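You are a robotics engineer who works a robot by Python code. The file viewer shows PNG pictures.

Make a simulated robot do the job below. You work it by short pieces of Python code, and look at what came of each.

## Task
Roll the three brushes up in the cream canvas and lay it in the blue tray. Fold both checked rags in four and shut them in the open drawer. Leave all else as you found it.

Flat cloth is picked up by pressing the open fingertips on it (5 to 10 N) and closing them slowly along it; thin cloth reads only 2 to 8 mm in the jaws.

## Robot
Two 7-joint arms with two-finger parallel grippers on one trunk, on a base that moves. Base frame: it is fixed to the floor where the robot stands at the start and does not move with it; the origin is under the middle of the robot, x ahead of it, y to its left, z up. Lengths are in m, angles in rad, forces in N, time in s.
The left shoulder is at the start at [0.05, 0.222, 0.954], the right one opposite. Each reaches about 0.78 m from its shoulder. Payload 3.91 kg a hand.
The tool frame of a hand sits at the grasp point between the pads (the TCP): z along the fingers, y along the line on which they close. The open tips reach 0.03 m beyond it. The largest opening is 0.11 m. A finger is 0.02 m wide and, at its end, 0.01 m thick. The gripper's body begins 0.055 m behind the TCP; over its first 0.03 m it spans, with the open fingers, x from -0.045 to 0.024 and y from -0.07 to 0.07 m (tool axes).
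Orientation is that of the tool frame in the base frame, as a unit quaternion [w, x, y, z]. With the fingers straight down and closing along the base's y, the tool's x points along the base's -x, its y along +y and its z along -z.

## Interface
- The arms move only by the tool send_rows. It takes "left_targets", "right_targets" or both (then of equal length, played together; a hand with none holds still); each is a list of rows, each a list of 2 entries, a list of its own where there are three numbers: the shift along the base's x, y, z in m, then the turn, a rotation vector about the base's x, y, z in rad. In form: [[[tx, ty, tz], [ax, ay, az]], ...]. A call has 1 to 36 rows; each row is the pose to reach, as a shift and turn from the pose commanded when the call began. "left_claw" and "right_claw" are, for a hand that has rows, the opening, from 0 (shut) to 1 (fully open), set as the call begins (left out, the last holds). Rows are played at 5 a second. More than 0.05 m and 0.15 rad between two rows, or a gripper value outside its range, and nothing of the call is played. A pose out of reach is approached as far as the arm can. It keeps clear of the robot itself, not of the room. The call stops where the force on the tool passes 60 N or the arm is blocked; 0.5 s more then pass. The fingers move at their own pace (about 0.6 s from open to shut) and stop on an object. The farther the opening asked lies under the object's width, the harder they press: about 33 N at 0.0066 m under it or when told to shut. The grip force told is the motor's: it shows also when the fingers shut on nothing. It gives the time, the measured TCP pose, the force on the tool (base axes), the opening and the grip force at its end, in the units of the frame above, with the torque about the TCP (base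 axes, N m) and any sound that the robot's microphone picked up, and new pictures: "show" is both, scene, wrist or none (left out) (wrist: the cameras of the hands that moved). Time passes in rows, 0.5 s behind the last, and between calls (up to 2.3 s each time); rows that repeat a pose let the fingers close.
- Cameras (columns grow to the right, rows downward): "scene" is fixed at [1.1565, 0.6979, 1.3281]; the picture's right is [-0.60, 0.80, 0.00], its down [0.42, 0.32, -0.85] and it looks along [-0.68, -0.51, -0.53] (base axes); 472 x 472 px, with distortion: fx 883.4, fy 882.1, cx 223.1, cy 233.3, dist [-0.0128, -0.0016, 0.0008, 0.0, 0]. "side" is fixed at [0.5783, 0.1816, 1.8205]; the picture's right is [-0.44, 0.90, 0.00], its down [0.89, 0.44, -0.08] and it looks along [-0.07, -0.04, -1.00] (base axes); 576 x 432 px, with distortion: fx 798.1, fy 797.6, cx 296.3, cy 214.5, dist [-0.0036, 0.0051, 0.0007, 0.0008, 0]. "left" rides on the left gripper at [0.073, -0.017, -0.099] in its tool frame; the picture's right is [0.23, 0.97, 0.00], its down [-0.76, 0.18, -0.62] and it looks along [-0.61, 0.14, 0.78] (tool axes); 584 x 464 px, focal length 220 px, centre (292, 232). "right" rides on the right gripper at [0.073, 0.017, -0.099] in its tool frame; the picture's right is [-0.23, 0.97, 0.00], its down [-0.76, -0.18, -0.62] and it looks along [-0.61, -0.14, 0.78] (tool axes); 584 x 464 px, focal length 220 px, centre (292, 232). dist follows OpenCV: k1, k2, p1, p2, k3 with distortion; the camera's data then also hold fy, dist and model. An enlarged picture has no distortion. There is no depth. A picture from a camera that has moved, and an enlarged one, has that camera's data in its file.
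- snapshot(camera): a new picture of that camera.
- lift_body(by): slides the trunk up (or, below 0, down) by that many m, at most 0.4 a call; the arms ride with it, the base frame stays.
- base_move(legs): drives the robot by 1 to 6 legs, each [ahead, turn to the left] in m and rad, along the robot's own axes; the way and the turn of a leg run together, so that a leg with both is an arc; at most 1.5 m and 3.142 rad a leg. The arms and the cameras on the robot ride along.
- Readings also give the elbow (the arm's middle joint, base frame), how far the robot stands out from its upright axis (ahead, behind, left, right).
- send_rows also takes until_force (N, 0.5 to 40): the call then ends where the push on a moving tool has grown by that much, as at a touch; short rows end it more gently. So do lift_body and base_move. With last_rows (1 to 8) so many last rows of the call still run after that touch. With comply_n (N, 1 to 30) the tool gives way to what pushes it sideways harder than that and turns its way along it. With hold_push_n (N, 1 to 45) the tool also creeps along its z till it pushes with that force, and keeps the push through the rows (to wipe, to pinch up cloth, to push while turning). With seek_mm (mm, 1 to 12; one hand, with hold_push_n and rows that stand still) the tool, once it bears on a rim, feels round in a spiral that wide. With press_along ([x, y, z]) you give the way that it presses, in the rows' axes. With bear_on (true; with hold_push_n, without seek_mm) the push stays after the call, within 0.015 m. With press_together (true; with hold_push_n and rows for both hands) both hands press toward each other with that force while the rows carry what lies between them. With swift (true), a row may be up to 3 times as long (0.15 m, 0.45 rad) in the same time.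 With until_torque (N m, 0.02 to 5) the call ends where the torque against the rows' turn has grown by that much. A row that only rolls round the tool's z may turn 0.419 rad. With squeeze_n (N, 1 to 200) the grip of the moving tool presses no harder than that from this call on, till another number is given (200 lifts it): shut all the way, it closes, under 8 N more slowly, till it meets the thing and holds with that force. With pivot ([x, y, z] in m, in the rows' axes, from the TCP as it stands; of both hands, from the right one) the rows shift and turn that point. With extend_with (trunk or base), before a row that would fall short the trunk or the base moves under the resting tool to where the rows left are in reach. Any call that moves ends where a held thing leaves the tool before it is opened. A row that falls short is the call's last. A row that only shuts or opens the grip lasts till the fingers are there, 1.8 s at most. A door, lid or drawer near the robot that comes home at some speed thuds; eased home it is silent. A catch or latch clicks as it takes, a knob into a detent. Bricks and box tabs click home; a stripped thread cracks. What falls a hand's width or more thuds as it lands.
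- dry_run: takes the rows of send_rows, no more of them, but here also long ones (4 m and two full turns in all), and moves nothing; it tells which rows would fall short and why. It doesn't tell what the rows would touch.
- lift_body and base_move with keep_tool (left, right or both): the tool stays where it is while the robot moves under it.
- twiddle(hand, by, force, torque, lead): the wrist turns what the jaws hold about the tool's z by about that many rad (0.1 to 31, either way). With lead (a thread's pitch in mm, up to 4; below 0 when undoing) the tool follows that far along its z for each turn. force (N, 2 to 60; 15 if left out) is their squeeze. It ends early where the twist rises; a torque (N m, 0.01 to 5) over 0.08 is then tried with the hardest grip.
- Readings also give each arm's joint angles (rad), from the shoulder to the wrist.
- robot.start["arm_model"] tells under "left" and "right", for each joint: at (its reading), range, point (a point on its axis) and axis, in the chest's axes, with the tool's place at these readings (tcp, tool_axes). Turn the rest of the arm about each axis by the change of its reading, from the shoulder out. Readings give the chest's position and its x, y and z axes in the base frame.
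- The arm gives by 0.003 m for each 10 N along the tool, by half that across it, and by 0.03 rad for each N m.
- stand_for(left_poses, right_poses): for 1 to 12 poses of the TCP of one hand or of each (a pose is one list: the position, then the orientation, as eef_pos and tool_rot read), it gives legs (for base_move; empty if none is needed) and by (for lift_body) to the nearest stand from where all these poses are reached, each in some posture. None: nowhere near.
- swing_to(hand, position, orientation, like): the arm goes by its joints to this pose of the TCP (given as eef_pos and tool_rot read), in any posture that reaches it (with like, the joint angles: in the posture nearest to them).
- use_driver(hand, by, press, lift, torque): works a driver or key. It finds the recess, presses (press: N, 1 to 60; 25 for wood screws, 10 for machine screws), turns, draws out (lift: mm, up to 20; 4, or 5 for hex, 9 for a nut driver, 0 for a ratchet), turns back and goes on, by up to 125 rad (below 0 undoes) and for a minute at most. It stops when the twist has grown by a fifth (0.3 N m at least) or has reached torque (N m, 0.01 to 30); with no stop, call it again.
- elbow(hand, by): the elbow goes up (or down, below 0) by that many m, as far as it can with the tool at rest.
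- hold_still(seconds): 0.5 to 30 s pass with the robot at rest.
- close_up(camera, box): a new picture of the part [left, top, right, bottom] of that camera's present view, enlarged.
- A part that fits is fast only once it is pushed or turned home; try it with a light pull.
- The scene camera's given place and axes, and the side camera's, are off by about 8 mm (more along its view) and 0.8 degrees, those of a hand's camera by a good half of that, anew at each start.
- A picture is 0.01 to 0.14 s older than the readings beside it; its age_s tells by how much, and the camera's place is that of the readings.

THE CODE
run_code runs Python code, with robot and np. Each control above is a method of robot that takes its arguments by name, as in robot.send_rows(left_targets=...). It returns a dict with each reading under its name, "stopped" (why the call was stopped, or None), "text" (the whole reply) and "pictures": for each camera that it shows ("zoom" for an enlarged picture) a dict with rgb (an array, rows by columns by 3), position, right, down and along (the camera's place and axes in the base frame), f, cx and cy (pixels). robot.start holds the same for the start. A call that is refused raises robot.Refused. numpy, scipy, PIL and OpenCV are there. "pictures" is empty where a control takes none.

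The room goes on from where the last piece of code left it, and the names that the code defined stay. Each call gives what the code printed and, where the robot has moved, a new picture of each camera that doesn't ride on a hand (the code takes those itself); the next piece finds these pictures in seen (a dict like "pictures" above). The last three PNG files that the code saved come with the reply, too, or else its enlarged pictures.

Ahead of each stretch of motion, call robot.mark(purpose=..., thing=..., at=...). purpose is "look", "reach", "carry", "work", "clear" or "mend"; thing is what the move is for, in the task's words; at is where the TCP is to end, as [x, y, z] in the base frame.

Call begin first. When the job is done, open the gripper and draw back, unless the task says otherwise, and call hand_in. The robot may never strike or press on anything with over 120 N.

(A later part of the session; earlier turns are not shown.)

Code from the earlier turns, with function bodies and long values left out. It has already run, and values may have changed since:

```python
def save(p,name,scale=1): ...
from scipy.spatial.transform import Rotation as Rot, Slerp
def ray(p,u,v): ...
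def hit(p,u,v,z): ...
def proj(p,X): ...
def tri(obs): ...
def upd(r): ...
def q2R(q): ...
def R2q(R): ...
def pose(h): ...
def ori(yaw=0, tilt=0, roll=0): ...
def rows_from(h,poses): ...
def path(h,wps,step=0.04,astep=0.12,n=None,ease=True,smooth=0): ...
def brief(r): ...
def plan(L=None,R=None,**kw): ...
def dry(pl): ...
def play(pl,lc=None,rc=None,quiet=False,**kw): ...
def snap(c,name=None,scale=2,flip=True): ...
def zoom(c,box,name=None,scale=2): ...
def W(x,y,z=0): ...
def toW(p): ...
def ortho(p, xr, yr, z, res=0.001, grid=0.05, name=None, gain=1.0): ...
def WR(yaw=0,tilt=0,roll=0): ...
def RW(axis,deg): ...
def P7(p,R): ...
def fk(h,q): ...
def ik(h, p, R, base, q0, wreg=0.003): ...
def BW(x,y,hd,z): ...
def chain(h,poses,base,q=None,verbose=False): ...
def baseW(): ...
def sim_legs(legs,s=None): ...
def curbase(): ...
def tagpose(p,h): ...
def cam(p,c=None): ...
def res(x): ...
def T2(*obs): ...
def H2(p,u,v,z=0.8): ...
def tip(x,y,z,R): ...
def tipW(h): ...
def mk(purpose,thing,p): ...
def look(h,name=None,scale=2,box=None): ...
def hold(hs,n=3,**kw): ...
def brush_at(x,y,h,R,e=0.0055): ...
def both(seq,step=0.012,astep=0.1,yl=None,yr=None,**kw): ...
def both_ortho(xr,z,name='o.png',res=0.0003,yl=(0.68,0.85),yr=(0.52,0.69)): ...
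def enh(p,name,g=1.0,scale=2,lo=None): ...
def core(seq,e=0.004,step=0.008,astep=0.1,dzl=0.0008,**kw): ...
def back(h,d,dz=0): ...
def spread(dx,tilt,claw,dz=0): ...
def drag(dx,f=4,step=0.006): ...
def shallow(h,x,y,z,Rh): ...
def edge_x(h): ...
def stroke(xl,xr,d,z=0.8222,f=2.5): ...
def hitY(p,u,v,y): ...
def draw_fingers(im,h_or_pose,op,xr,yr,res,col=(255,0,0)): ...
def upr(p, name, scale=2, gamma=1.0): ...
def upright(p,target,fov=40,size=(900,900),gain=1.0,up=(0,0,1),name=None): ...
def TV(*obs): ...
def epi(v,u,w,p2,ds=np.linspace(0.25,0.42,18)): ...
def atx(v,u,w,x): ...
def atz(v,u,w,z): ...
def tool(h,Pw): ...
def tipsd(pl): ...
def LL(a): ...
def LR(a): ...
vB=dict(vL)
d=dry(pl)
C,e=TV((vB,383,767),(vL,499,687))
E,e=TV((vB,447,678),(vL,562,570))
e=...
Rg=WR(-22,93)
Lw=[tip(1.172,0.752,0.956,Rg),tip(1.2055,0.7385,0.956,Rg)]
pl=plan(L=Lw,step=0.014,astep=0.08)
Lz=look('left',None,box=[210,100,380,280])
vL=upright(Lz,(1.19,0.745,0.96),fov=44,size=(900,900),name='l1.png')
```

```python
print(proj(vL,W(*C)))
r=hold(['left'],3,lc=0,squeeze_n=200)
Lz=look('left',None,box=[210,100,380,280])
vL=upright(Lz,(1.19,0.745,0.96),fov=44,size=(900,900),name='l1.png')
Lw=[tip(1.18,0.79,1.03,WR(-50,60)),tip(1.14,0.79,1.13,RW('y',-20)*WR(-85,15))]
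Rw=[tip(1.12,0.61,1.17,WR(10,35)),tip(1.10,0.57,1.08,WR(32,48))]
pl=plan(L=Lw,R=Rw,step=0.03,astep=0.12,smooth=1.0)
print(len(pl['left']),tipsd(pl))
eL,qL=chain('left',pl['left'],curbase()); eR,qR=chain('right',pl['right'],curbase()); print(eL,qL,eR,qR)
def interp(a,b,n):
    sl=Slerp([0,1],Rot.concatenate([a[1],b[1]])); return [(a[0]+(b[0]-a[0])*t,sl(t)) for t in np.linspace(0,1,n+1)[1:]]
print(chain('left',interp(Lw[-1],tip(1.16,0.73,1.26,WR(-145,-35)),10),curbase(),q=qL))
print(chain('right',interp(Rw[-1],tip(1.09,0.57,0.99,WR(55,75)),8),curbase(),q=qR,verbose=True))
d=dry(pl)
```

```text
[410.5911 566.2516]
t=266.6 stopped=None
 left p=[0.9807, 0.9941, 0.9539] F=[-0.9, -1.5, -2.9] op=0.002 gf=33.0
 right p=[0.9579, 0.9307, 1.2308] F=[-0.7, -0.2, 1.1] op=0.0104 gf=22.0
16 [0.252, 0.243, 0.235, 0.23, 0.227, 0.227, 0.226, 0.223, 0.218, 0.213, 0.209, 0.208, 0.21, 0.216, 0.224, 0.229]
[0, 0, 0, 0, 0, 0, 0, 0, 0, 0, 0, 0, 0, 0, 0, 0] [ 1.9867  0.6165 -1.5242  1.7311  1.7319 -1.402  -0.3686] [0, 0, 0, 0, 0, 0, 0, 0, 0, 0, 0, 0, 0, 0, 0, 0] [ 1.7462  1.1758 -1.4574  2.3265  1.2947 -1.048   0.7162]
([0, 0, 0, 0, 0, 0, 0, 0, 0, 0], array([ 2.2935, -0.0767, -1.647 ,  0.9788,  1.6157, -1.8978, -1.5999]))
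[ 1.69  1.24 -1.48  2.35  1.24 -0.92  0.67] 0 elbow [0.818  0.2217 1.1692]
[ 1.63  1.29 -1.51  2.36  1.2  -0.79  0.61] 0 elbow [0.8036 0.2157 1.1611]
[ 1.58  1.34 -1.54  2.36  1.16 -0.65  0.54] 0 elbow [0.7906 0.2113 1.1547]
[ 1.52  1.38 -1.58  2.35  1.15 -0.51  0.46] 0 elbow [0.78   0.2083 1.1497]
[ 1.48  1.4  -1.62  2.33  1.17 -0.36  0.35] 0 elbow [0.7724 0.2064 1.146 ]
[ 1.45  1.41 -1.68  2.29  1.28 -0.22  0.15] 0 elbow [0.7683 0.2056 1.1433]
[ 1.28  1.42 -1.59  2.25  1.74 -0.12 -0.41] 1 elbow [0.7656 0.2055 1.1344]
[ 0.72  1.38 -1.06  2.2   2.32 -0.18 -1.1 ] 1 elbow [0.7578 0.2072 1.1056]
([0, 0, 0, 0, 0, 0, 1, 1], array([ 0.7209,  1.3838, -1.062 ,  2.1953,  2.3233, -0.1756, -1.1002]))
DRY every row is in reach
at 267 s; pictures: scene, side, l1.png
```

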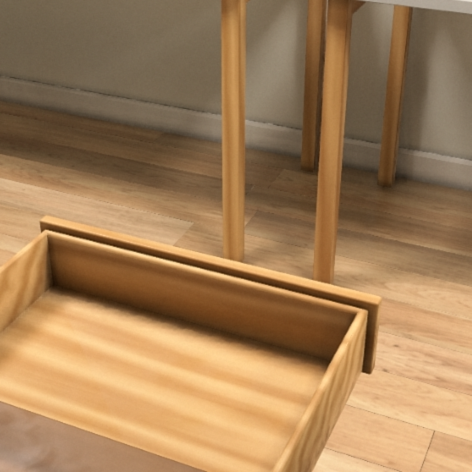

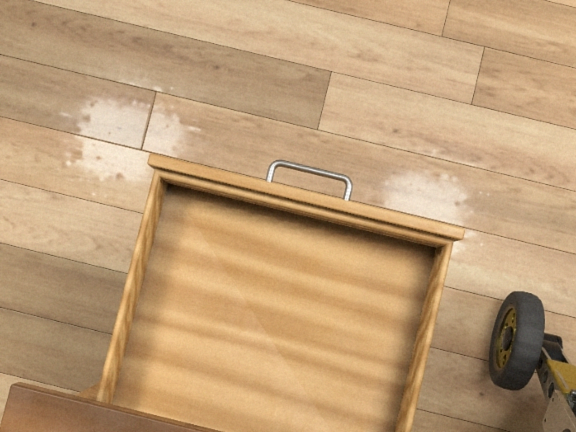

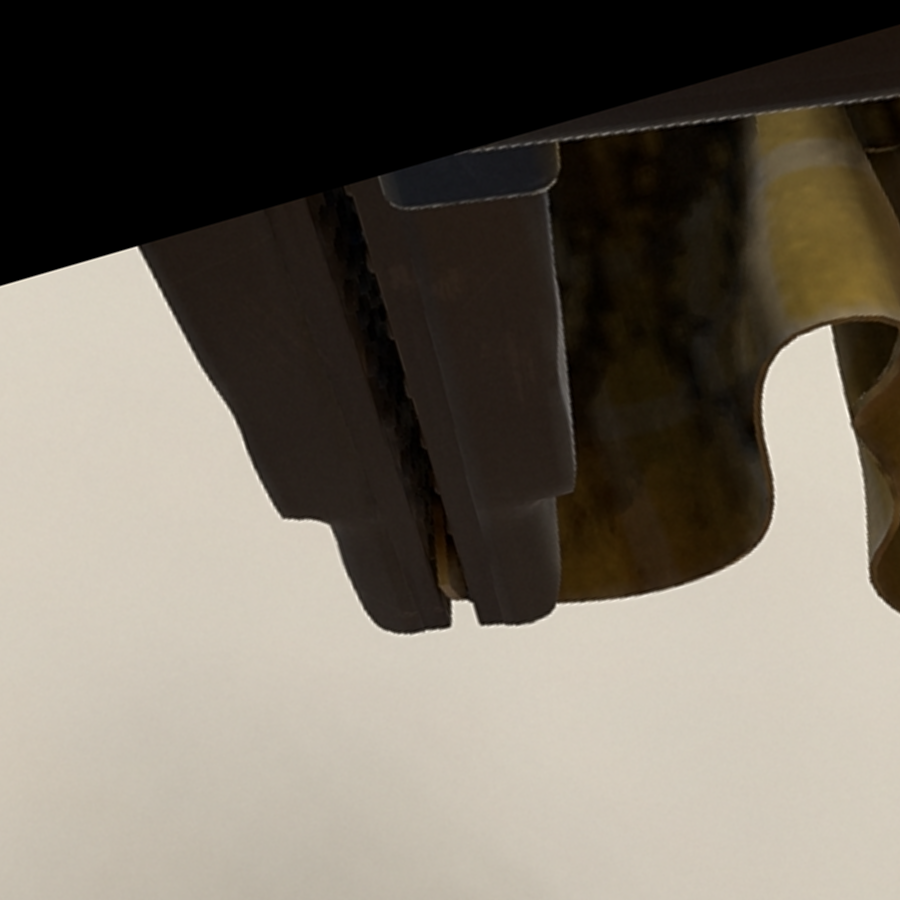

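```python
mk('work','yellow checked rag',Lw[-1][0]); r=play(pl,quiet=True)
Lw=[tip(1.17,0.72,1.26,WR(-145,-35))]
Rw=[tip(1.08,0.565,1.05,WR(33,55)),tip(1.075,0.62,0.99,WR(33,66))]
pl=plan(L=Lw,R=Rw,step=0.03,astep=0.11,smooth=1.0)
print(len(pl['left']),chain('left',pl['left'],curbase()),chain('right',pl['right'],curbase()))
d=dry(pl)
if 'every row' in d['text']:
    mk('work','yellow checked rag',Lw[-1][0]); r=play(pl,rc=0.05/0.11,squeeze_n=200)
    print(toW(r['right_elbow']))
    L0=look('left','l0.png')
    Rz=look('right',None,box=[160,20,440,290])
    vR=upright(Rz,(1.16,0.71,0.98),fov=62,size=(1000,1000),name='r1.png',gain=1.4)
```

```text
13 ([0, 0, 0, 0, 0, 0, 0, 0, 0, 0, 0, 0, 0], array([ 2.3161, -0.1421, -1.7291,  0.8708,  1.6752, -1.8519, -1.6514])) ([0, 0, 0, 1, 8, 14, 19, 22, 24, 25, 25, 24, 22], array([ 1.1856,  1.1491, -1.5227,  2.4533,  0.2147, -0.7552,  1.2159]))
DRY right hand would fall short: row 8, 9, 10, 11, 12, 13 (row 8: joint 4 at its end (1 is at the shoulder); short by 0.011 m and 0.017 rad; the last pose is in reach with the trunk moved by 0.05 m; with extend_with the robot looks for a place from which the rows are in reach)
at 271 s; pictures: scene, side
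```

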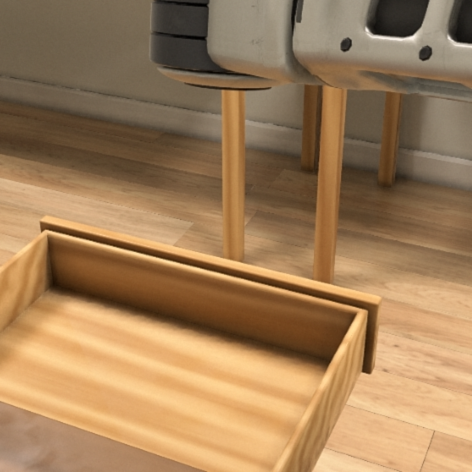

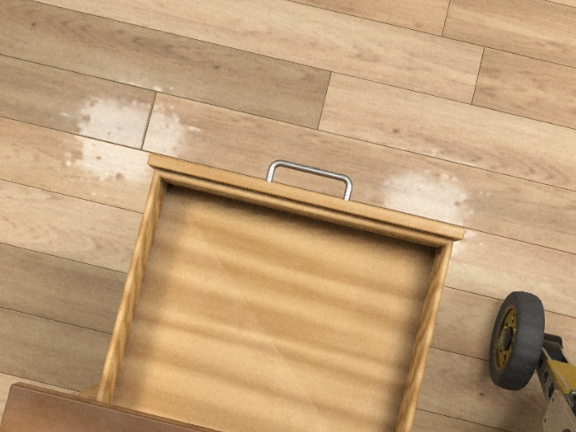

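```python
Lw=[tip(1.17,0.74,1.26,WR(-145,-35))]
Rw=[tip(1.105,0.565,1.04,WR(38,52)),tip(1.10,0.615,0.975,WR(42,62))]
pl=plan(L=Lw,R=Rw,step=0.03,astep=0.11,smooth=1.0)
print(len(pl['left']),chain('left',pl['left'],curbase()),chain('right',pl['right'],curbase()))
d=dry(pl)
if 'every row' in d['text']:
    mk('work','yellow checked rag',Lw[-1][0]); r=play(pl,rc=0.05/0.11,squeeze_n=200)
    print(toW(r['right_elbow']))
    L0=look('left','l0.png')
    Rz=look('right',None,box=[160,20,440,290])
    vR=upright(Rz,(1.16,0.73,0.97),fov=62,size=(1000,1000),name='r1.png',gain=1.4)
```

```text
13 ([0, 0, 0, 0, 0, 0, 0, 0, 0, 0, 0, 0, 0], array([ 2.3206, -0.0651, -1.726 ,  0.9643,  1.6722, -1.8477, -1.6343])) ([0, 0, 0, 0, 0, 0, 0, 0, 0, 0, 0, 0, 0], array([ 1.2367,  1.1817, -1.5205,  2.3461,  0.5328, -0.5735,  0.8968]))
DRY every row is in reach
t=275.0 stopped=None
 left p=[0.9642, 0.9693, 1.284] F=[-1.5, 0.6, -0.3] op=0.002 gf=33.1
 right p=[0.919, 0.8239, 0.9891] F=[-1.5, 1.2, 2.6] op=0.0502 gf=0.0
[0.828  0.2289 1.113 ]
at 276 s; pictures: scene, side, l0.png, r1.png
```

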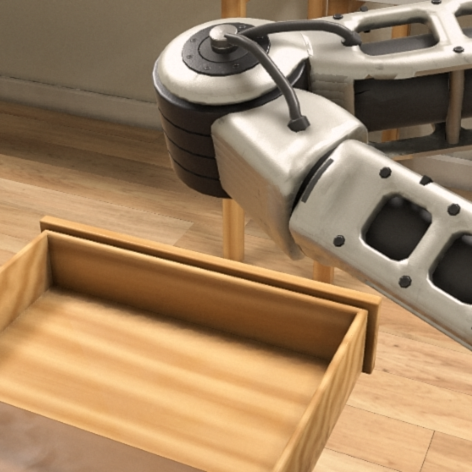

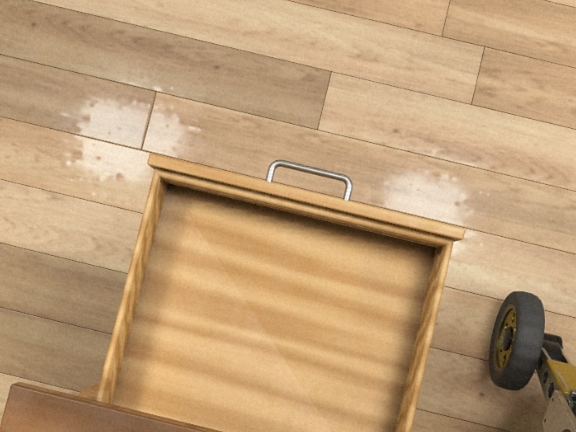

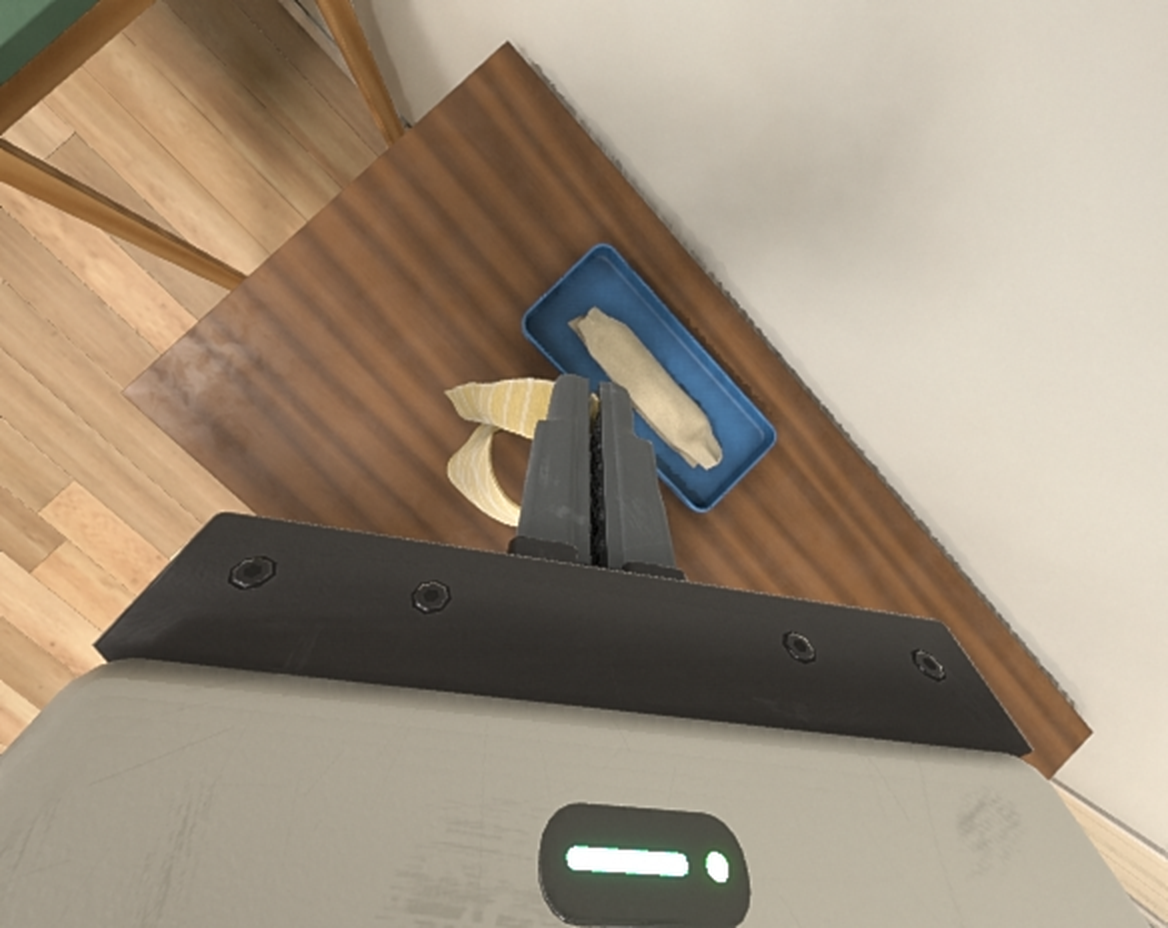

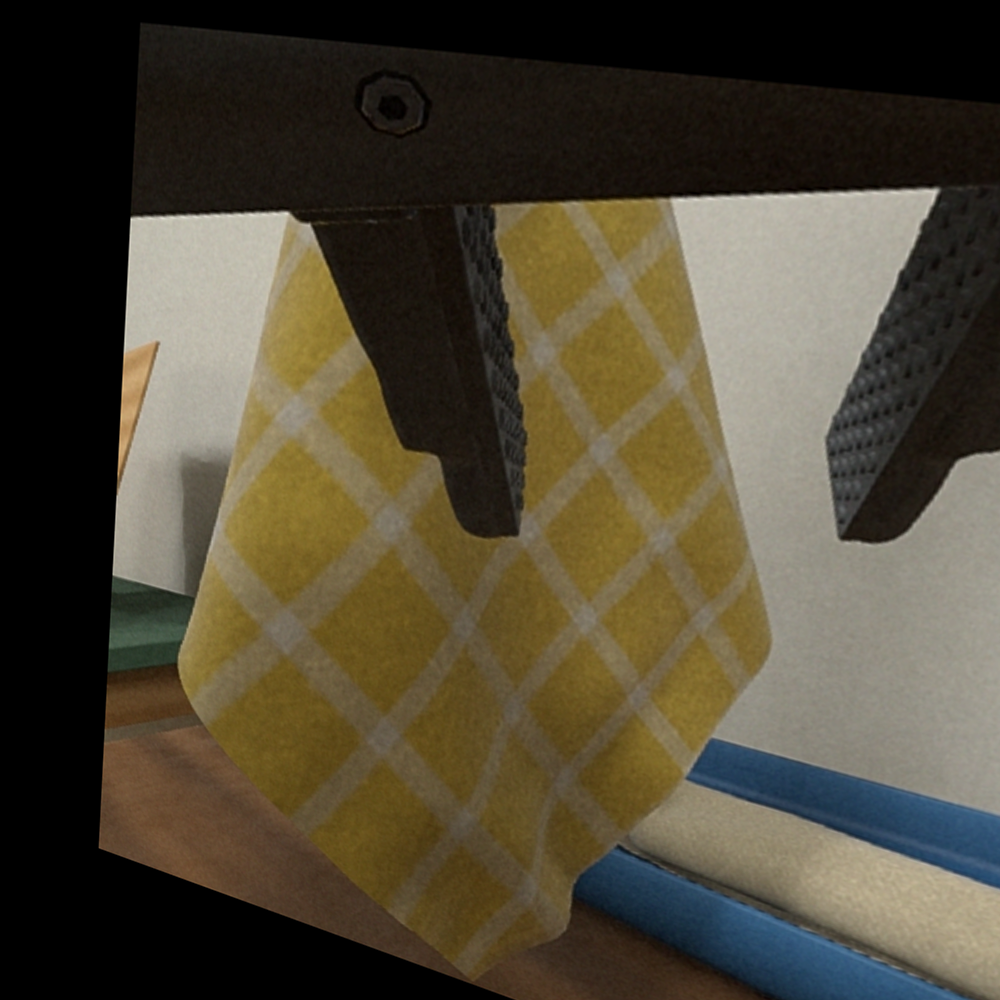

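```python
Lz=look('left','l1.png',box=[205,165,305,275])
for z in(0.93,0.95,0.97): print(z,H2(L0,447,392,z),H2(L0,490,425,z),H2(L0,448,470,z),H2(L0,515,525,z))
print(toW(cam(L0)['position']))
```

```text
0.93 [1.1184 0.8395 0.93  ] [1.1259 0.7847 0.93  ] [1.0612 0.7814 0.93  ] [1.069  0.6899 0.93  ]
0.95 [1.1197 0.8356 0.95  ] [1.1269 0.783  0.95  ] [1.065  0.7799 0.95  ] [1.0724 0.6923 0.95  ]
0.97 [1.1211 0.8316 0.97  ] [1.128  0.7814 0.97  ] [1.0687 0.7784 0.97  ] [1.0759 0.6946 0.97  ]
[1.1505 0.7457 1.405 ]
at 278 s; pictures: l1.png
```

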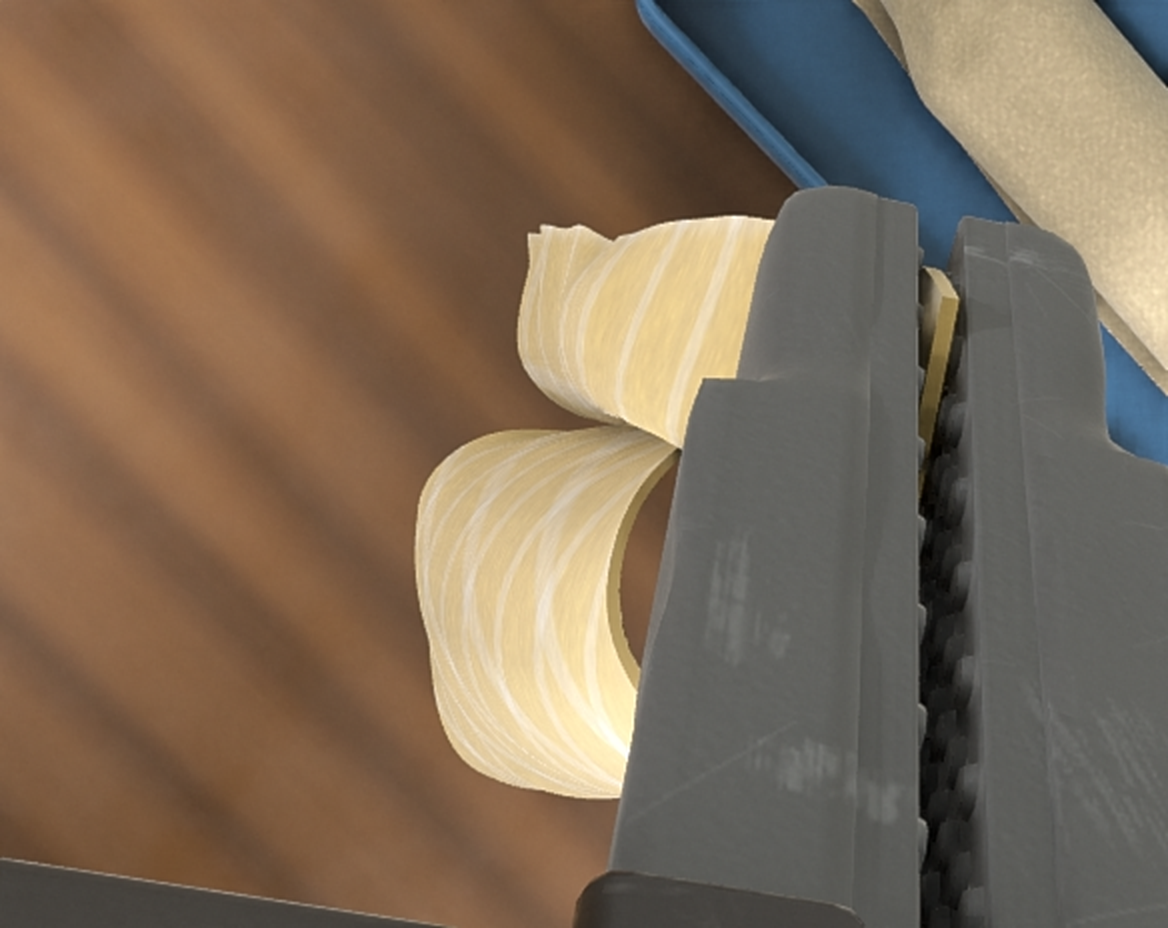

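```python
for yaw,tl in((-150,-110),(-165,-110),(-180,-110)):
    Lw=[tip(1.19,0.74,1.28,WR(yaw,tl))]
    pl=plan(L=Lw,step=0.03,astep=0.11)
    print(yaw,len(pl['left']),chain('left',pl['left'],curbase()))
Lw=[tip(1.19,0.74,1.28,WR(-160,-110))]
pl=plan(L=Lw,step=0.03,astep=0.11)
print(chain('left',pl['left'],curbase(),verbose=True))
d=dry(pl)
```

```text
-150 13 ([0, 0, 0, 0, 0, 0, 0, 0, 0, 0, 0, 0, 0], array([ 2.4387, -0.256 , -2.2825,  1.6056,  0.8563, -1.8308, -0.9801]))
-165 14 ([0, 0, 0, 0, 0, 0, 0, 0, 0, 0, 0, 0, 0, 0], array([ 2.4589, -0.0788, -2.2495,  1.8392,  0.6202, -1.7245, -0.8958]))
-180 14 ([0, 0, 0, 0, 0, 0, 0, 0, 0, 0, 0, 0, 0, 0], array([ 2.4188,  0.1399, -2.2239,  2.0079,  0.3113, -1.5882, -0.8819]))
[ 2.34 -0.06 -1.75  1.02  1.65 -1.82 -1.61] 0 elbow [0.9193 0.9034 1.3554]
[ 2.36 -0.04 -1.77  1.12  1.59 -1.78 -1.56] 0 elbow [0.916  0.9092 1.3598]
[ 2.37 -0.03 -1.8   1.21  1.53 -1.75 -1.51] 0 elbow [0.9127 0.9135 1.3638]
[ 2.39 -0.02 -1.83  1.3   1.46 -1.72 -1.45] 0 elbow [0.9095 0.9163 1.3673]
[ 2.41 -0.01 -1.86  1.38  1.39 -1.69 -1.4 ] 0 elbow [0.9064 0.9177 1.3704]
[ 2.42 -0.01 -1.89  1.45  1.32 -1.68 -1.34] 0 elbow [0.9036 0.9179 1.373 ]
[ 2.44 -0.02 -1.93  1.52  1.24 -1.67 -1.28] 0 elbow [0.9011 0.9168 1.3751]
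[ 2.45 -0.03 -1.97  1.58  1.16 -1.66 -1.22] 0 elbow [0.899  0.9144 1.3766]
[ 2.46 -0.04 -2.02  1.63  1.08 -1.67 -1.17] 0 elbow [0.8975 0.9109 1.3775]
[ 2.46 -0.06 -2.07  1.67  0.99 -1.68 -1.11] 0 elbow [0.8965 0.9063 1.3777]
[ 2.47 -0.08 -2.12  1.71  0.91 -1.69 -1.05] 0 elbow [0.8961 0.9007 1.3771]
[ 2.47 -0.1  -2.17  1.74  0.83 -1.72 -0.99] 0 elbow [0.8963 0.8942 1.3757]
[ 2.46 -0.13 -2.23  1.76  0.74 -1.75 -0.94] 0 elbow [0.8972 0.8869 1.3733]
[ 2.46 -0.14 -2.26  1.77  0.71 -1.76 -0.92] 0 elbow [0.8978 0.8834 1.3719]
([0, 0, 0, 0, 0, 0, 0, 0, 0, 0, 0, 0, 0, 0], array([ 2.4585, -0.1417, -2.258 ,  1.768 ,  0.7078, -1.761 , -0.9168]))
DRY every row is in reach
at 281 s; pictures: scene, side
```

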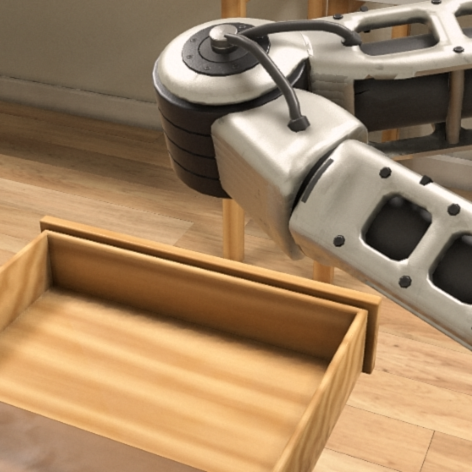

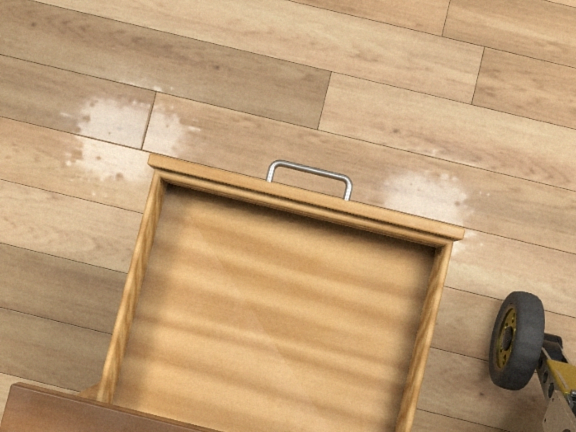

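```python
for x,y,yaw,tl in((1.17,0.80,-125,-105),(1.16,0.84,-125,-105),(1.17,0.82,-135,-105),(1.18,0.80,-140,-105),(1.13,0.86,-115,-100)):
    Lw=[tip(x,y,1.28,WR(yaw,tl))]
    pl=plan(L=Lw,step=0.03,astep=0.11)
    e,q=chain('left',pl['left'],curbase()); print(x,y,yaw,tl,max(e),q)
```

```text
1.17 0.8 -125 -105 5 [ 2.4704 -0.3414 -2.405   1.4274  1.2308 -1.9471 -1.0738]
1.16 0.84 -125 -105 0 [ 2.5258 -0.257  -2.4276  1.5897  1.2364 -1.9471 -0.9913]
1.17 0.82 -135 -105 0 [ 2.4808 -0.1558 -2.3062  1.6716  1.035  -1.9471 -1.0028]
1.18 0.8 -140 -105 0 [ 2.4585 -0.1526 -2.2734  1.6607  0.9647 -1.9082 -1.0177]
1.13 0.86 -115 -100 0 [ 2.6124 -0.3158 -2.4893  1.5636  1.4986 -1.9471 -1.0012]
at 281 s; pictures: none, as the robot has not moved
```

```python
Lw=[tip(1.17,0.81,1.28,WR(-138,-105))]
pl=plan(L=Lw,step=0.03,astep=0.11)
d=dry(pl)
if 'every row' in d['text']:
    mk('work','yellow checked rag',Lw[-1][0]); r=play(pl)
    L0=look('left','l0.png')
    Rz=look('right',None,box=[160,20,440,290])
    vR=upright(Rz,(1.15,0.78,0.98),fov=62,size=(1000,1000),name='r1.png',gain=1.4)
```

```text
DRY every row is in reach
t=285.2 stopped=None
 left p=[0.9428, 1.0268, 1.2726] F=[-0.3, -1.6, -4.5] op=0.002 gf=33.5
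 right p=[0.9191, 0.8235, 0.9892] F=[-1.5, 0.8, 3.0] op=0.0502 gf=0.1
at 286 s; pictures: scene, side, l0.png, r1.png
```

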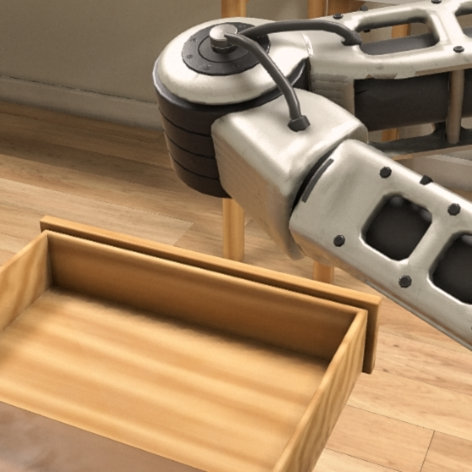

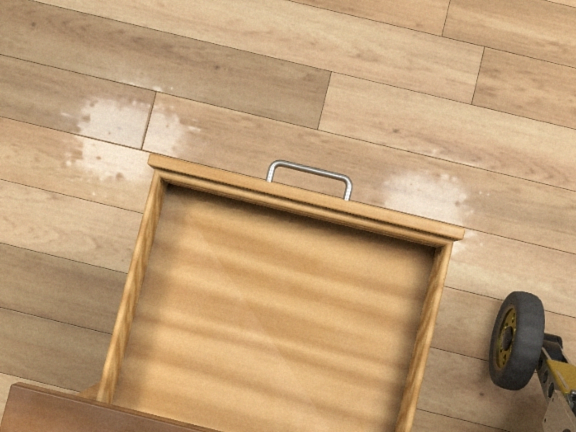

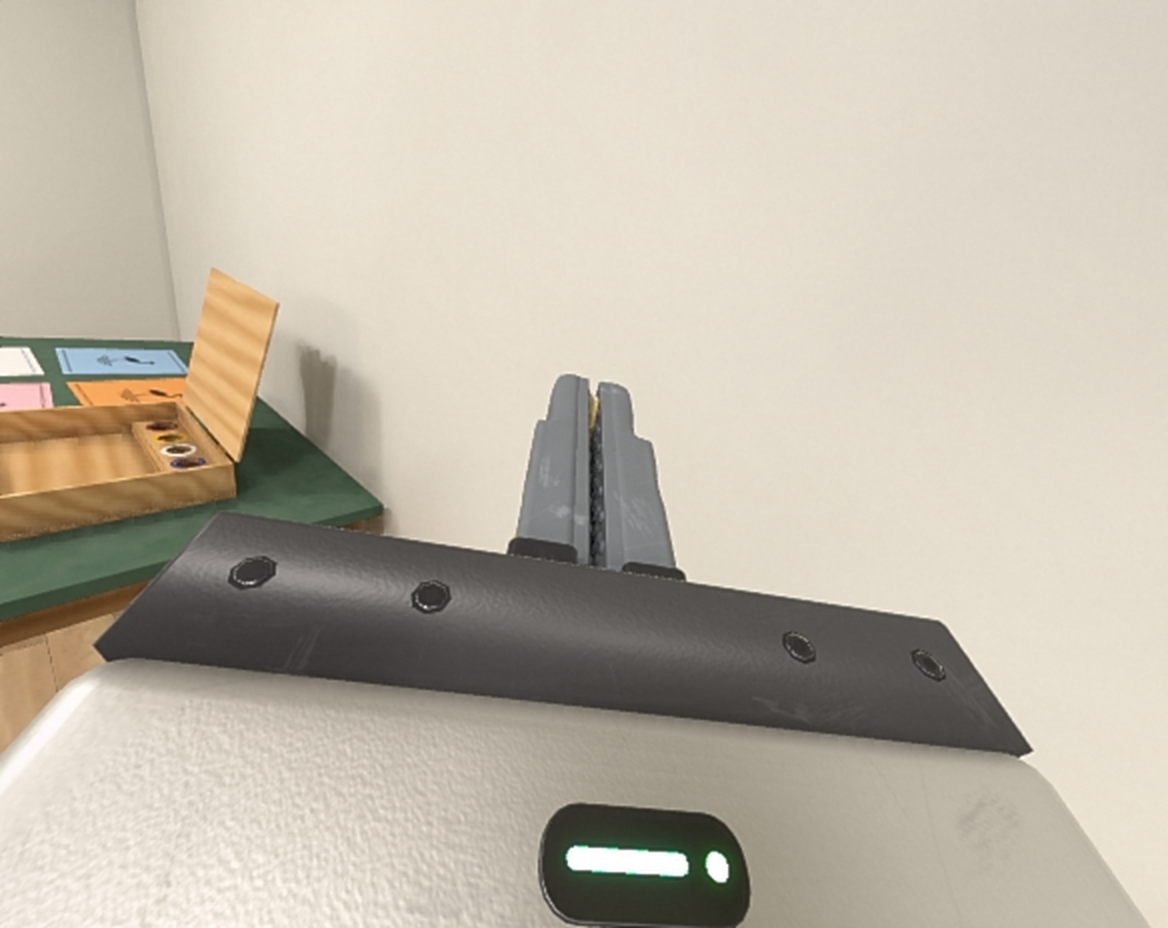

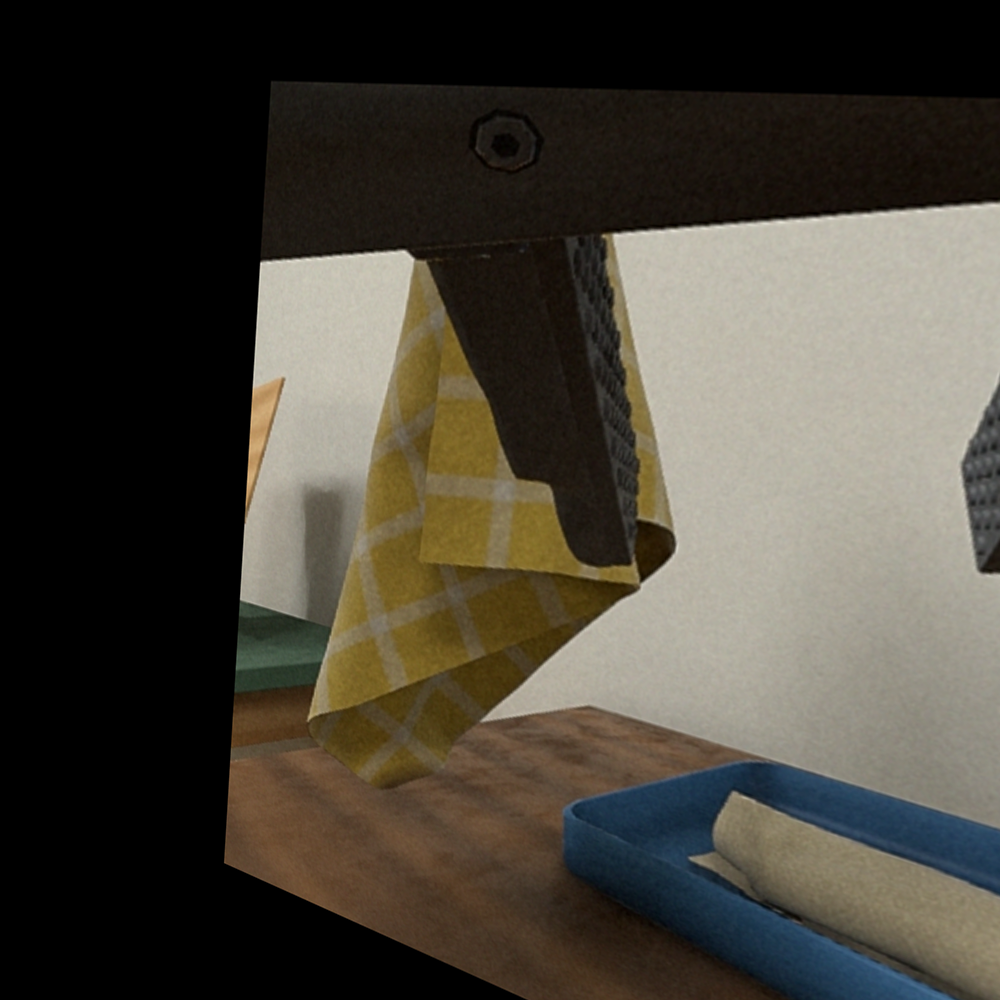

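```python
vA=dict(vR)
print('cam',toW(vR['position']))
for s in(0.27,0.287,0.30): print(np.round(toW(vR['position']+s*ray(vR,420,562)),3),np.round(toW(vR['position']+s*ray(vR,638,583)),3))
Lw=[tip(1.195,0.79,1.29,WR(-132,-105))]
Rw=[tip(1.075,0.68,0.99,WR(15,70)),tip(1.075,0.765,0.995,WR(-15,76))]
pl=plan(L=Lw,R=Rw,step=0.03,astep=0.11,smooth=1.0)
print(len(pl['left']),chain('left',pl['left'],curbase())); print(chain('right',pl['right'],curbase(),verbose=True))
d=dry(pl)
```

```text
cam [0.9827 0.5276 0.9736]
[1.11  0.766 0.959] [1.166 0.725 0.953]
[1.117 0.781 0.958] [1.178 0.737 0.951]
[1.124 0.792 0.958] [1.186 0.747 0.95 ]
11 ([0, 0, 0, 0, 0, 0, 0, 0, 0, 0, 0], array([ 2.3886, -0.2538, -2.3019,  1.4043,  1.009 , -1.9413, -1.1427]))
[ 1.2   1.14 -1.5   2.39  0.39 -0.68  1.04] 0 elbow [0.8359 0.2342 1.1036]
[ 1.13  1.04 -1.47  2.44  0.22 -0.9   1.19] 0 elbow [0.8546 0.249  1.0847]
[ 1.09  0.92 -1.46  2.45  0.1  -1.1   1.28] 7 elbow [0.8782 0.2723 1.064 ]
[ 1.05  0.76 -1.47  2.45 -0.01 -1.34  1.34] 9 elbow [0.902  0.3045 1.0417]
[ 1.02  0.62 -1.49  2.45 -0.11 -1.56  1.37] 3 elbow [0.9197 0.339  1.0224]
[ 1.01  0.47 -1.51  2.4  -0.19 -1.74  1.38] 0 elbow [0.935  0.3789 1.0075]
[ 1.    0.32 -1.53  2.31 -0.25 -1.89  1.4 ] 0 elbow [0.9457 0.421  0.9974]
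[ 0.83  0.17 -1.42  2.21 -0.46 -1.95  1.24] 0 elbow [0.9232 0.4649 0.9548]
[ 0.68  0.02 -1.35  2.08 -0.67 -1.95  1.12] 0 elbow [0.8944 0.5091 0.9251]
[ 0.6  -0.11 -1.31  1.94 -0.83 -1.95  1.08] 0 elbow [0.8741 0.5484 0.9147]
[ 0.58 -0.17 -1.3   1.88 -0.9  -1.95  1.08] 0 elbow [0.8662 0.5649 0.9134]
([0, 0, 7, 9, 3, 0, 0, 0, 0, 0, 0], array([ 0.5785, -0.1679, -1.2977,  1.876 , -0.8977, -1.9471,  1.0761]))
DRY every row is in reach
at 287 s; pictures: scene, side
```

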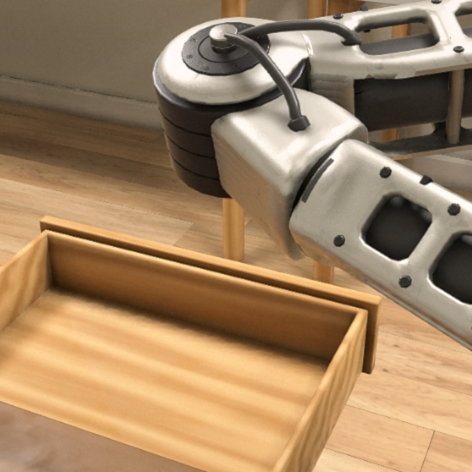

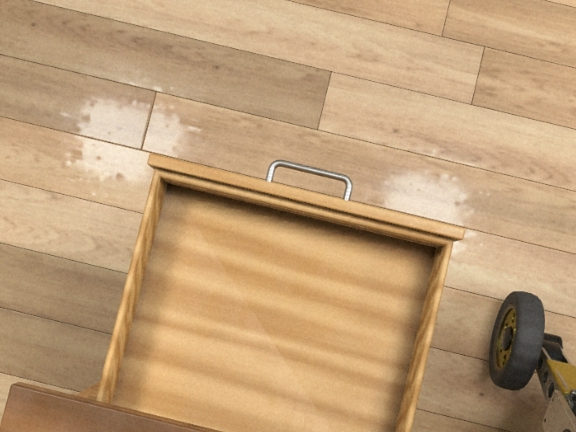

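```python
Rw=[tip(1.08,0.68,0.985,WR(15,70)),tip(1.09,0.768,0.988,WR(-14,78))]
pl=plan(L=Lw,R=Rw,step=0.03,astep=0.11,smooth=1.0)
d=dry(pl)
if 'every row' in d['text']:
    mk('reach','yellow checked rag',Rw[-1][0]); r=play(pl,rc=0.035/0.11)
    print(toW(r['right_elbow']))
    Rz=look('right',None,box=[190,60,420,290])
    vR=upright(Rz,(1.145,0.758,0.98),fov=52,size=(1000,1000),name='r1.png',gain=1.5)
```

```text
DRY every row is in reach
t=290.1 stopped=None
 left p=[0.9746, 1.0125, 1.2811] F=[-0.6, -1.6, -2.2] op=0.002 gf=32.6
 right p=[0.8618, 0.992, 0.9944] F=[-0.6, -0.1, 0.3] op=0.0353 gf=0.1
[0.9081 0.5471 0.942 ]
at 290 s; pictures: scene, side, r1.png
```

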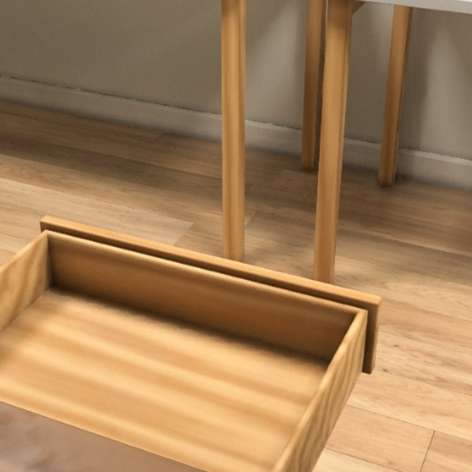

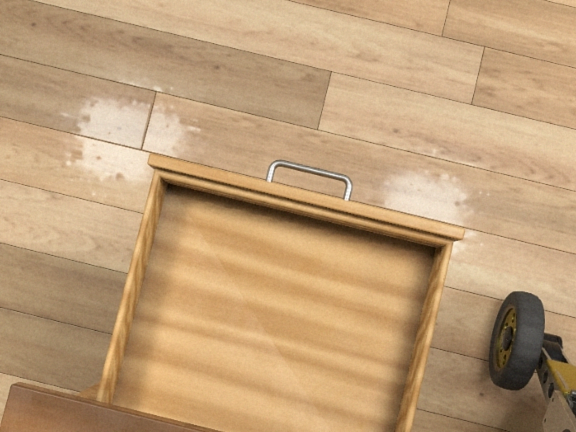

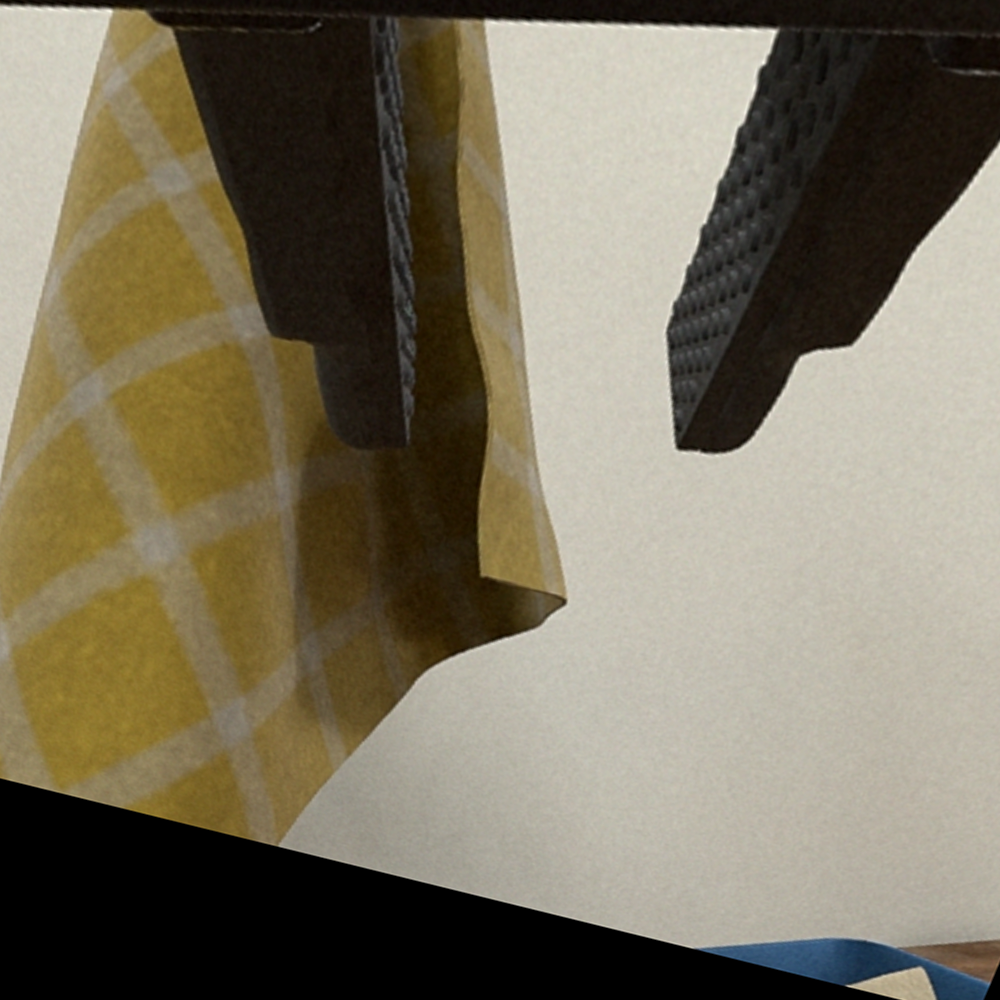

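```python
def moved(v,p0,p1,dyaw):
    Rz_=Rot.from_euler('z',dyaw,degrees=True); o=dict(v)
    o['position']=W(*p1)+Rz_.apply(v['position']-W(*p0))
    for k in('right','down','along'): o[k]=Rz_.apply(v[k])
    return o
vOld=moved(vA,(1.17,0.81,1.28),(1.195,0.79,1.29),6)
A,e=TV((vOld,420,562),(vR,480,575)); print(A,e,tool('right',A))
S,e=TV((vOld,500,567),(vR,545,594)); print(S,e,tool('right',S))
E,e=TV((vOld,428,484),(vR,487,457)); print(E,e,tool('right',E))
print(np.degrees(np.arctan2(S[1]-A[1],S[0]-A[0])),np.linalg.norm(E-A))
```

```text
[1.1484 0.7611 0.9669] [ 0.4  3.4 -0.4 -6.1] [0.0088 0.0077 0.0914]
[1.1693 0.7407 0.9655] [ 0.4  3.9 -0.5 -6.2] [ 0.005  -0.0071  0.1163]
[1.151  0.7589 0.9926] [  1.7   7.9   0.2 -14.1] [-0.017   0.0061  0.0891]
-44.30638038121281 0.02592469864820038
at 290 s; pictures: none, as the robot has not moved
```

```python
Rg=WR(-26,84)
Rw=[tip(1.135,0.764,0.979,WR(-22,82)),tip(1.1705,0.742,0.9735,Rg)]
pl=plan(R=Rw,step=0.016,astep=0.08,smooth=0.5)
print(chain('right',pl['right'],curbase(),verbose=True))
d=dry(pl)
if 'every row' in d['text']:
    mk('reach','yellow checked rag',Rw[-1][0]); r=play(pl)
    print(toW(r['right_elbow']))
    Rz=look('right',None,box=[210,100,390,280])
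    vR=upright(Rz,(1.16,0.748,0.98),fov=44,size=(900,900),name='r1.png',gain=1.6)
    print(proj(vR,W(*A)))
```

```text
[ 0.69 -0.12 -1.36  1.8  -0.79 -1.95  1.21] 0 elbow [0.8935 0.5525 0.9302]
[ 0.71 -0.14 -1.34  1.72 -0.81 -1.93  1.24] 0 elbow [0.8959 0.5574 0.9336]
[ 0.72 -0.16 -1.33  1.63 -0.82 -1.92  1.28] 0 elbow [0.8983 0.5632 0.9374]
[ 0.73 -0.17 -1.32  1.56 -0.83 -1.9   1.31] 0 elbow [0.9009 0.5661 0.9408]
[ 0.75 -0.16 -1.3   1.52 -0.83 -1.88  1.33] 0 elbow [0.9039 0.5638 0.9429]
[ 0.76 -0.16 -1.28  1.48 -0.82 -1.86  1.35] 0 elbow [0.9069 0.5619 0.9451]
[ 0.76 -0.16 -1.28  1.46 -0.82 -1.85  1.36] 0 elbow [0.9082 0.5613 0.9463]
([0, 0, 0, 0, 0, 0, 0], array([ 0.7625, -0.1557, -1.278 ,  1.4607, -0.8244, -1.853 ,  1.3626]))
DRY every row is in reach
t=292.4 stopped=None
 left p=[0.9745, 1.0125, 1.2813] F=[-0.2, -1.6, -2.2] op=0.002 gf=33.2
 right p=[0.9464, 0.9916, 0.9764] F=[0.4, -0.1, 2.2] op=0.0353 gf=0.0
[0.8933 0.5679 0.935 ]
[403.0815 488.1152]
at 292 s; pictures: scene, side, r1.png
```

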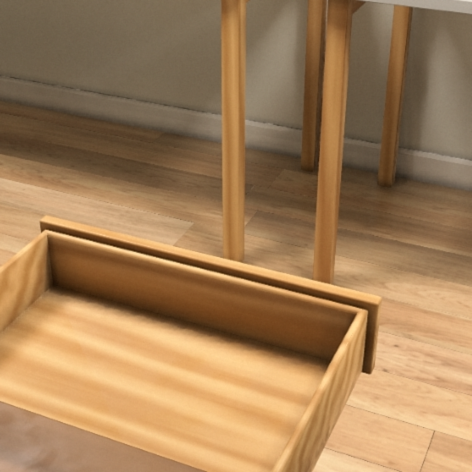

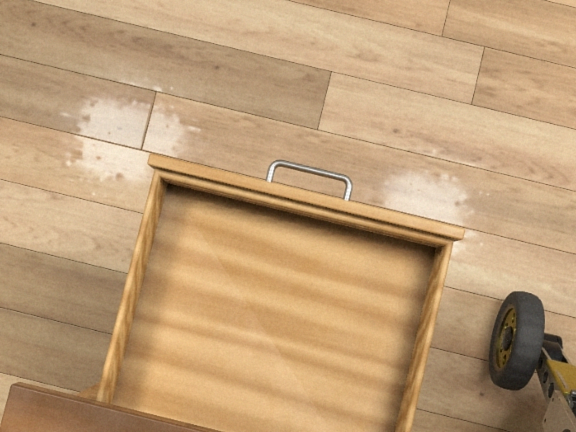

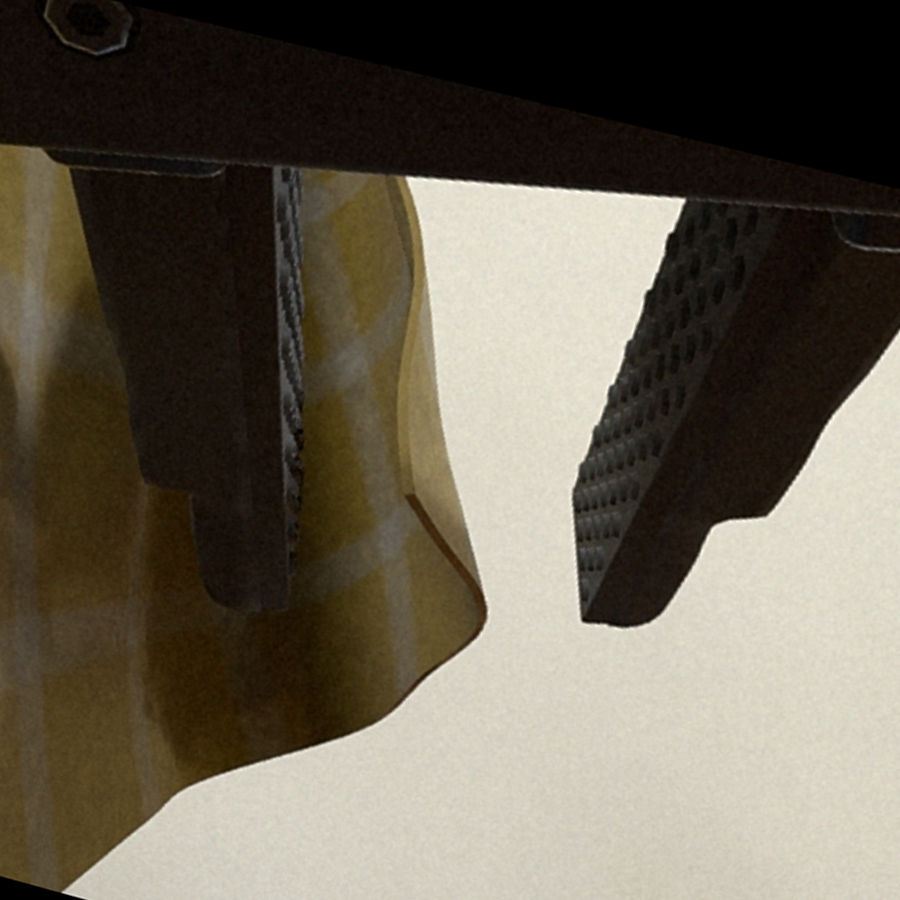

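```python
r=hold(['right'],3,rc=0,squeeze_n=200)
cl=np.array([0.011,0,0.013]); cr=np.array([0.008,0,0.001])
def cd(a,b): return float(np.linalg.norm(a[0]+a[1].apply(cl)-b[0]-b[1].apply(cr)))
print('corner dist',cd(pose('left'),pose('right')))
def LL2(a,t): return RW('y',-a)*WR(-90,t)
def LR2(a,t): return RW('y',-a)*WR(90,t)
Lw=[tip(1.12,0.845,1.235,RW('y',-15)*WR(-112,-62)),tip(1.03,0.865,1.175,LL2(27,-20))]
Rw=[tip(1.13,0.655,1.04,RW('y',-15)*WR(35,45)),tip(1.03,0.578,1.162,LR2(27,0))]
pl=plan(L=Lw,R=Rw,step=0.03,astep=0.11,smooth=1.0)
print(len(pl['left']),[round(cd(a,b),3) for a,b in zip(pl['left'],pl['right'])])
print(chain('left',pl['left'],curbase())); print(chain('right',pl['right'],curbase(),verbose=True))
d=dry(pl)
```

```text
t=293.3 stopped=None
 left p=[0.9745, 1.0126, 1.2813] F=[-0.4, -1.7, -2.5] op=0.002 gf=33.0
 right p=[0.9464, 0.9916, 0.9764] F=[0.3, 0.0, 2.2] op=0.002 gf=33.2
corner dist 0.32995102154298594
22 [0.324, 0.314, 0.305, 0.297, 0.291, 0.286, 0.282, 0.28, 0.279, 0.28, 0.278, 0.275, 0.272, 0.27, 0.27, 0.271, 0.273, 0.277, 0.282, 0.288, 0.296, 0.3]
([0, 0, 0, 0, 0, 0, 0, 0, 0, 0, 0, 0, 0, 0, 0, 0, 0, 0, 0, 0, 0, 0], array([ 2.6348,  0.4786, -1.9384,  2.019 ,  1.9588, -1.6442, -0.1839]))
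[ 0.69 -0.13 -1.2   1.55 -0.88 -1.77  1.26] 0 elbow [0.8942 0.5537 0.9314]
[ 0.68 -0.05 -1.19  1.7  -0.8  -1.74  1.17] 0 elbow [0.8958 0.5291 0.9278]
[ 0.68  0.03 -1.17  1.84 -0.7  -1.7   1.08] 0 elbow [0.8971 0.5055 0.9268]
[ 0.69  0.11 -1.14  1.95 -0.59 -1.67  0.99] 0 elbow [0.8981 0.4828 0.9279]
[ 0.69  0.18 -1.09  2.06 -0.46 -1.64  0.91] 0 elbow [0.899  0.4607 0.9311]
[ 0.7   0.25 -1.04  2.15 -0.31 -1.61  0.83] 0 elbow [0.8997 0.4392 0.9363]
[ 0.72  0.32 -0.98  2.22 -0.14 -1.58  0.75] 0 elbow [0.9002 0.418  0.9435]
[ 0.73  0.39 -0.9   2.27  0.04 -1.55  0.68] 0 elbow [0.9003 0.3972 0.9526]
[ 0.75  0.46 -0.83  2.3   0.23 -1.51  0.6 ] 0 elbow [0.8996 0.3772 0.9631]
[ 0.78  0.53 -0.75  2.32  0.44 -1.48  0.52] 0 elbow [0.8983 0.3588 0.9746]
[ 0.82  0.57 -0.7   2.32  0.61 -1.49  0.44] 0 elbow [0.9007 0.3463 0.9878]
[ 0.89  0.59 -0.69  2.32  0.72 -1.57  0.37] 0 elbow [0.9108 0.3422 1.0049]
[ 0.97  0.59 -0.68  2.32  0.83 -1.66  0.31] 0 elbow [0.921  0.3406 1.0222]
[ 1.05  0.59 -0.67  2.31  0.93 -1.74  0.25] 0 elbow [0.9305 0.3405 1.0397]
[ 1.12  0.59 -0.67  2.3   1.02 -1.83  0.19] 0 elbow [0.9392 0.3417 1.0572]
[ 1.2   0.58 -0.67  2.28  1.11 -1.91  0.13] 0 elbow [0.947  0.344  1.0747]
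[ 1.3   0.59 -0.71  2.25  1.21 -1.95  0.1 ] 0 elbow [0.9513 0.3402 1.0999]
[ 1.43  0.63 -0.79  2.23  1.33 -1.95  0.06] 0 elbow [0.9503 0.331  1.1329]
[ 1.56  0.66 -0.87  2.2   1.44 -1.95  0.02] 0 elbow [0.9464 0.3246 1.1642]
[ 1.7   0.69 -0.96  2.18  1.54 -1.95 -0.04] 0 elbow [0.9399 0.3201 1.1942]
[ 1.83  0.7  -1.05  2.15  1.63 -1.95 -0.11] 0 elbow [0.931  0.3174 1.2228]
[ 1.88  0.71 -1.1   2.14  1.67 -1.95 -0.15] 0 elbow [0.9262 0.3167 1.2353]
([0, 0, 0, 0, 0, 0, 0, 0, 0, 0, 0, 0, 0, 0, 0, 0, 0, 0, 0, 0, 0, 0], array([ 1.885 ,  0.7057, -1.0967,  2.1386,  1.6717, -1.9471, -0.1484]))
DRY every row is in reach
at 293 s; pictures: scene, side
```

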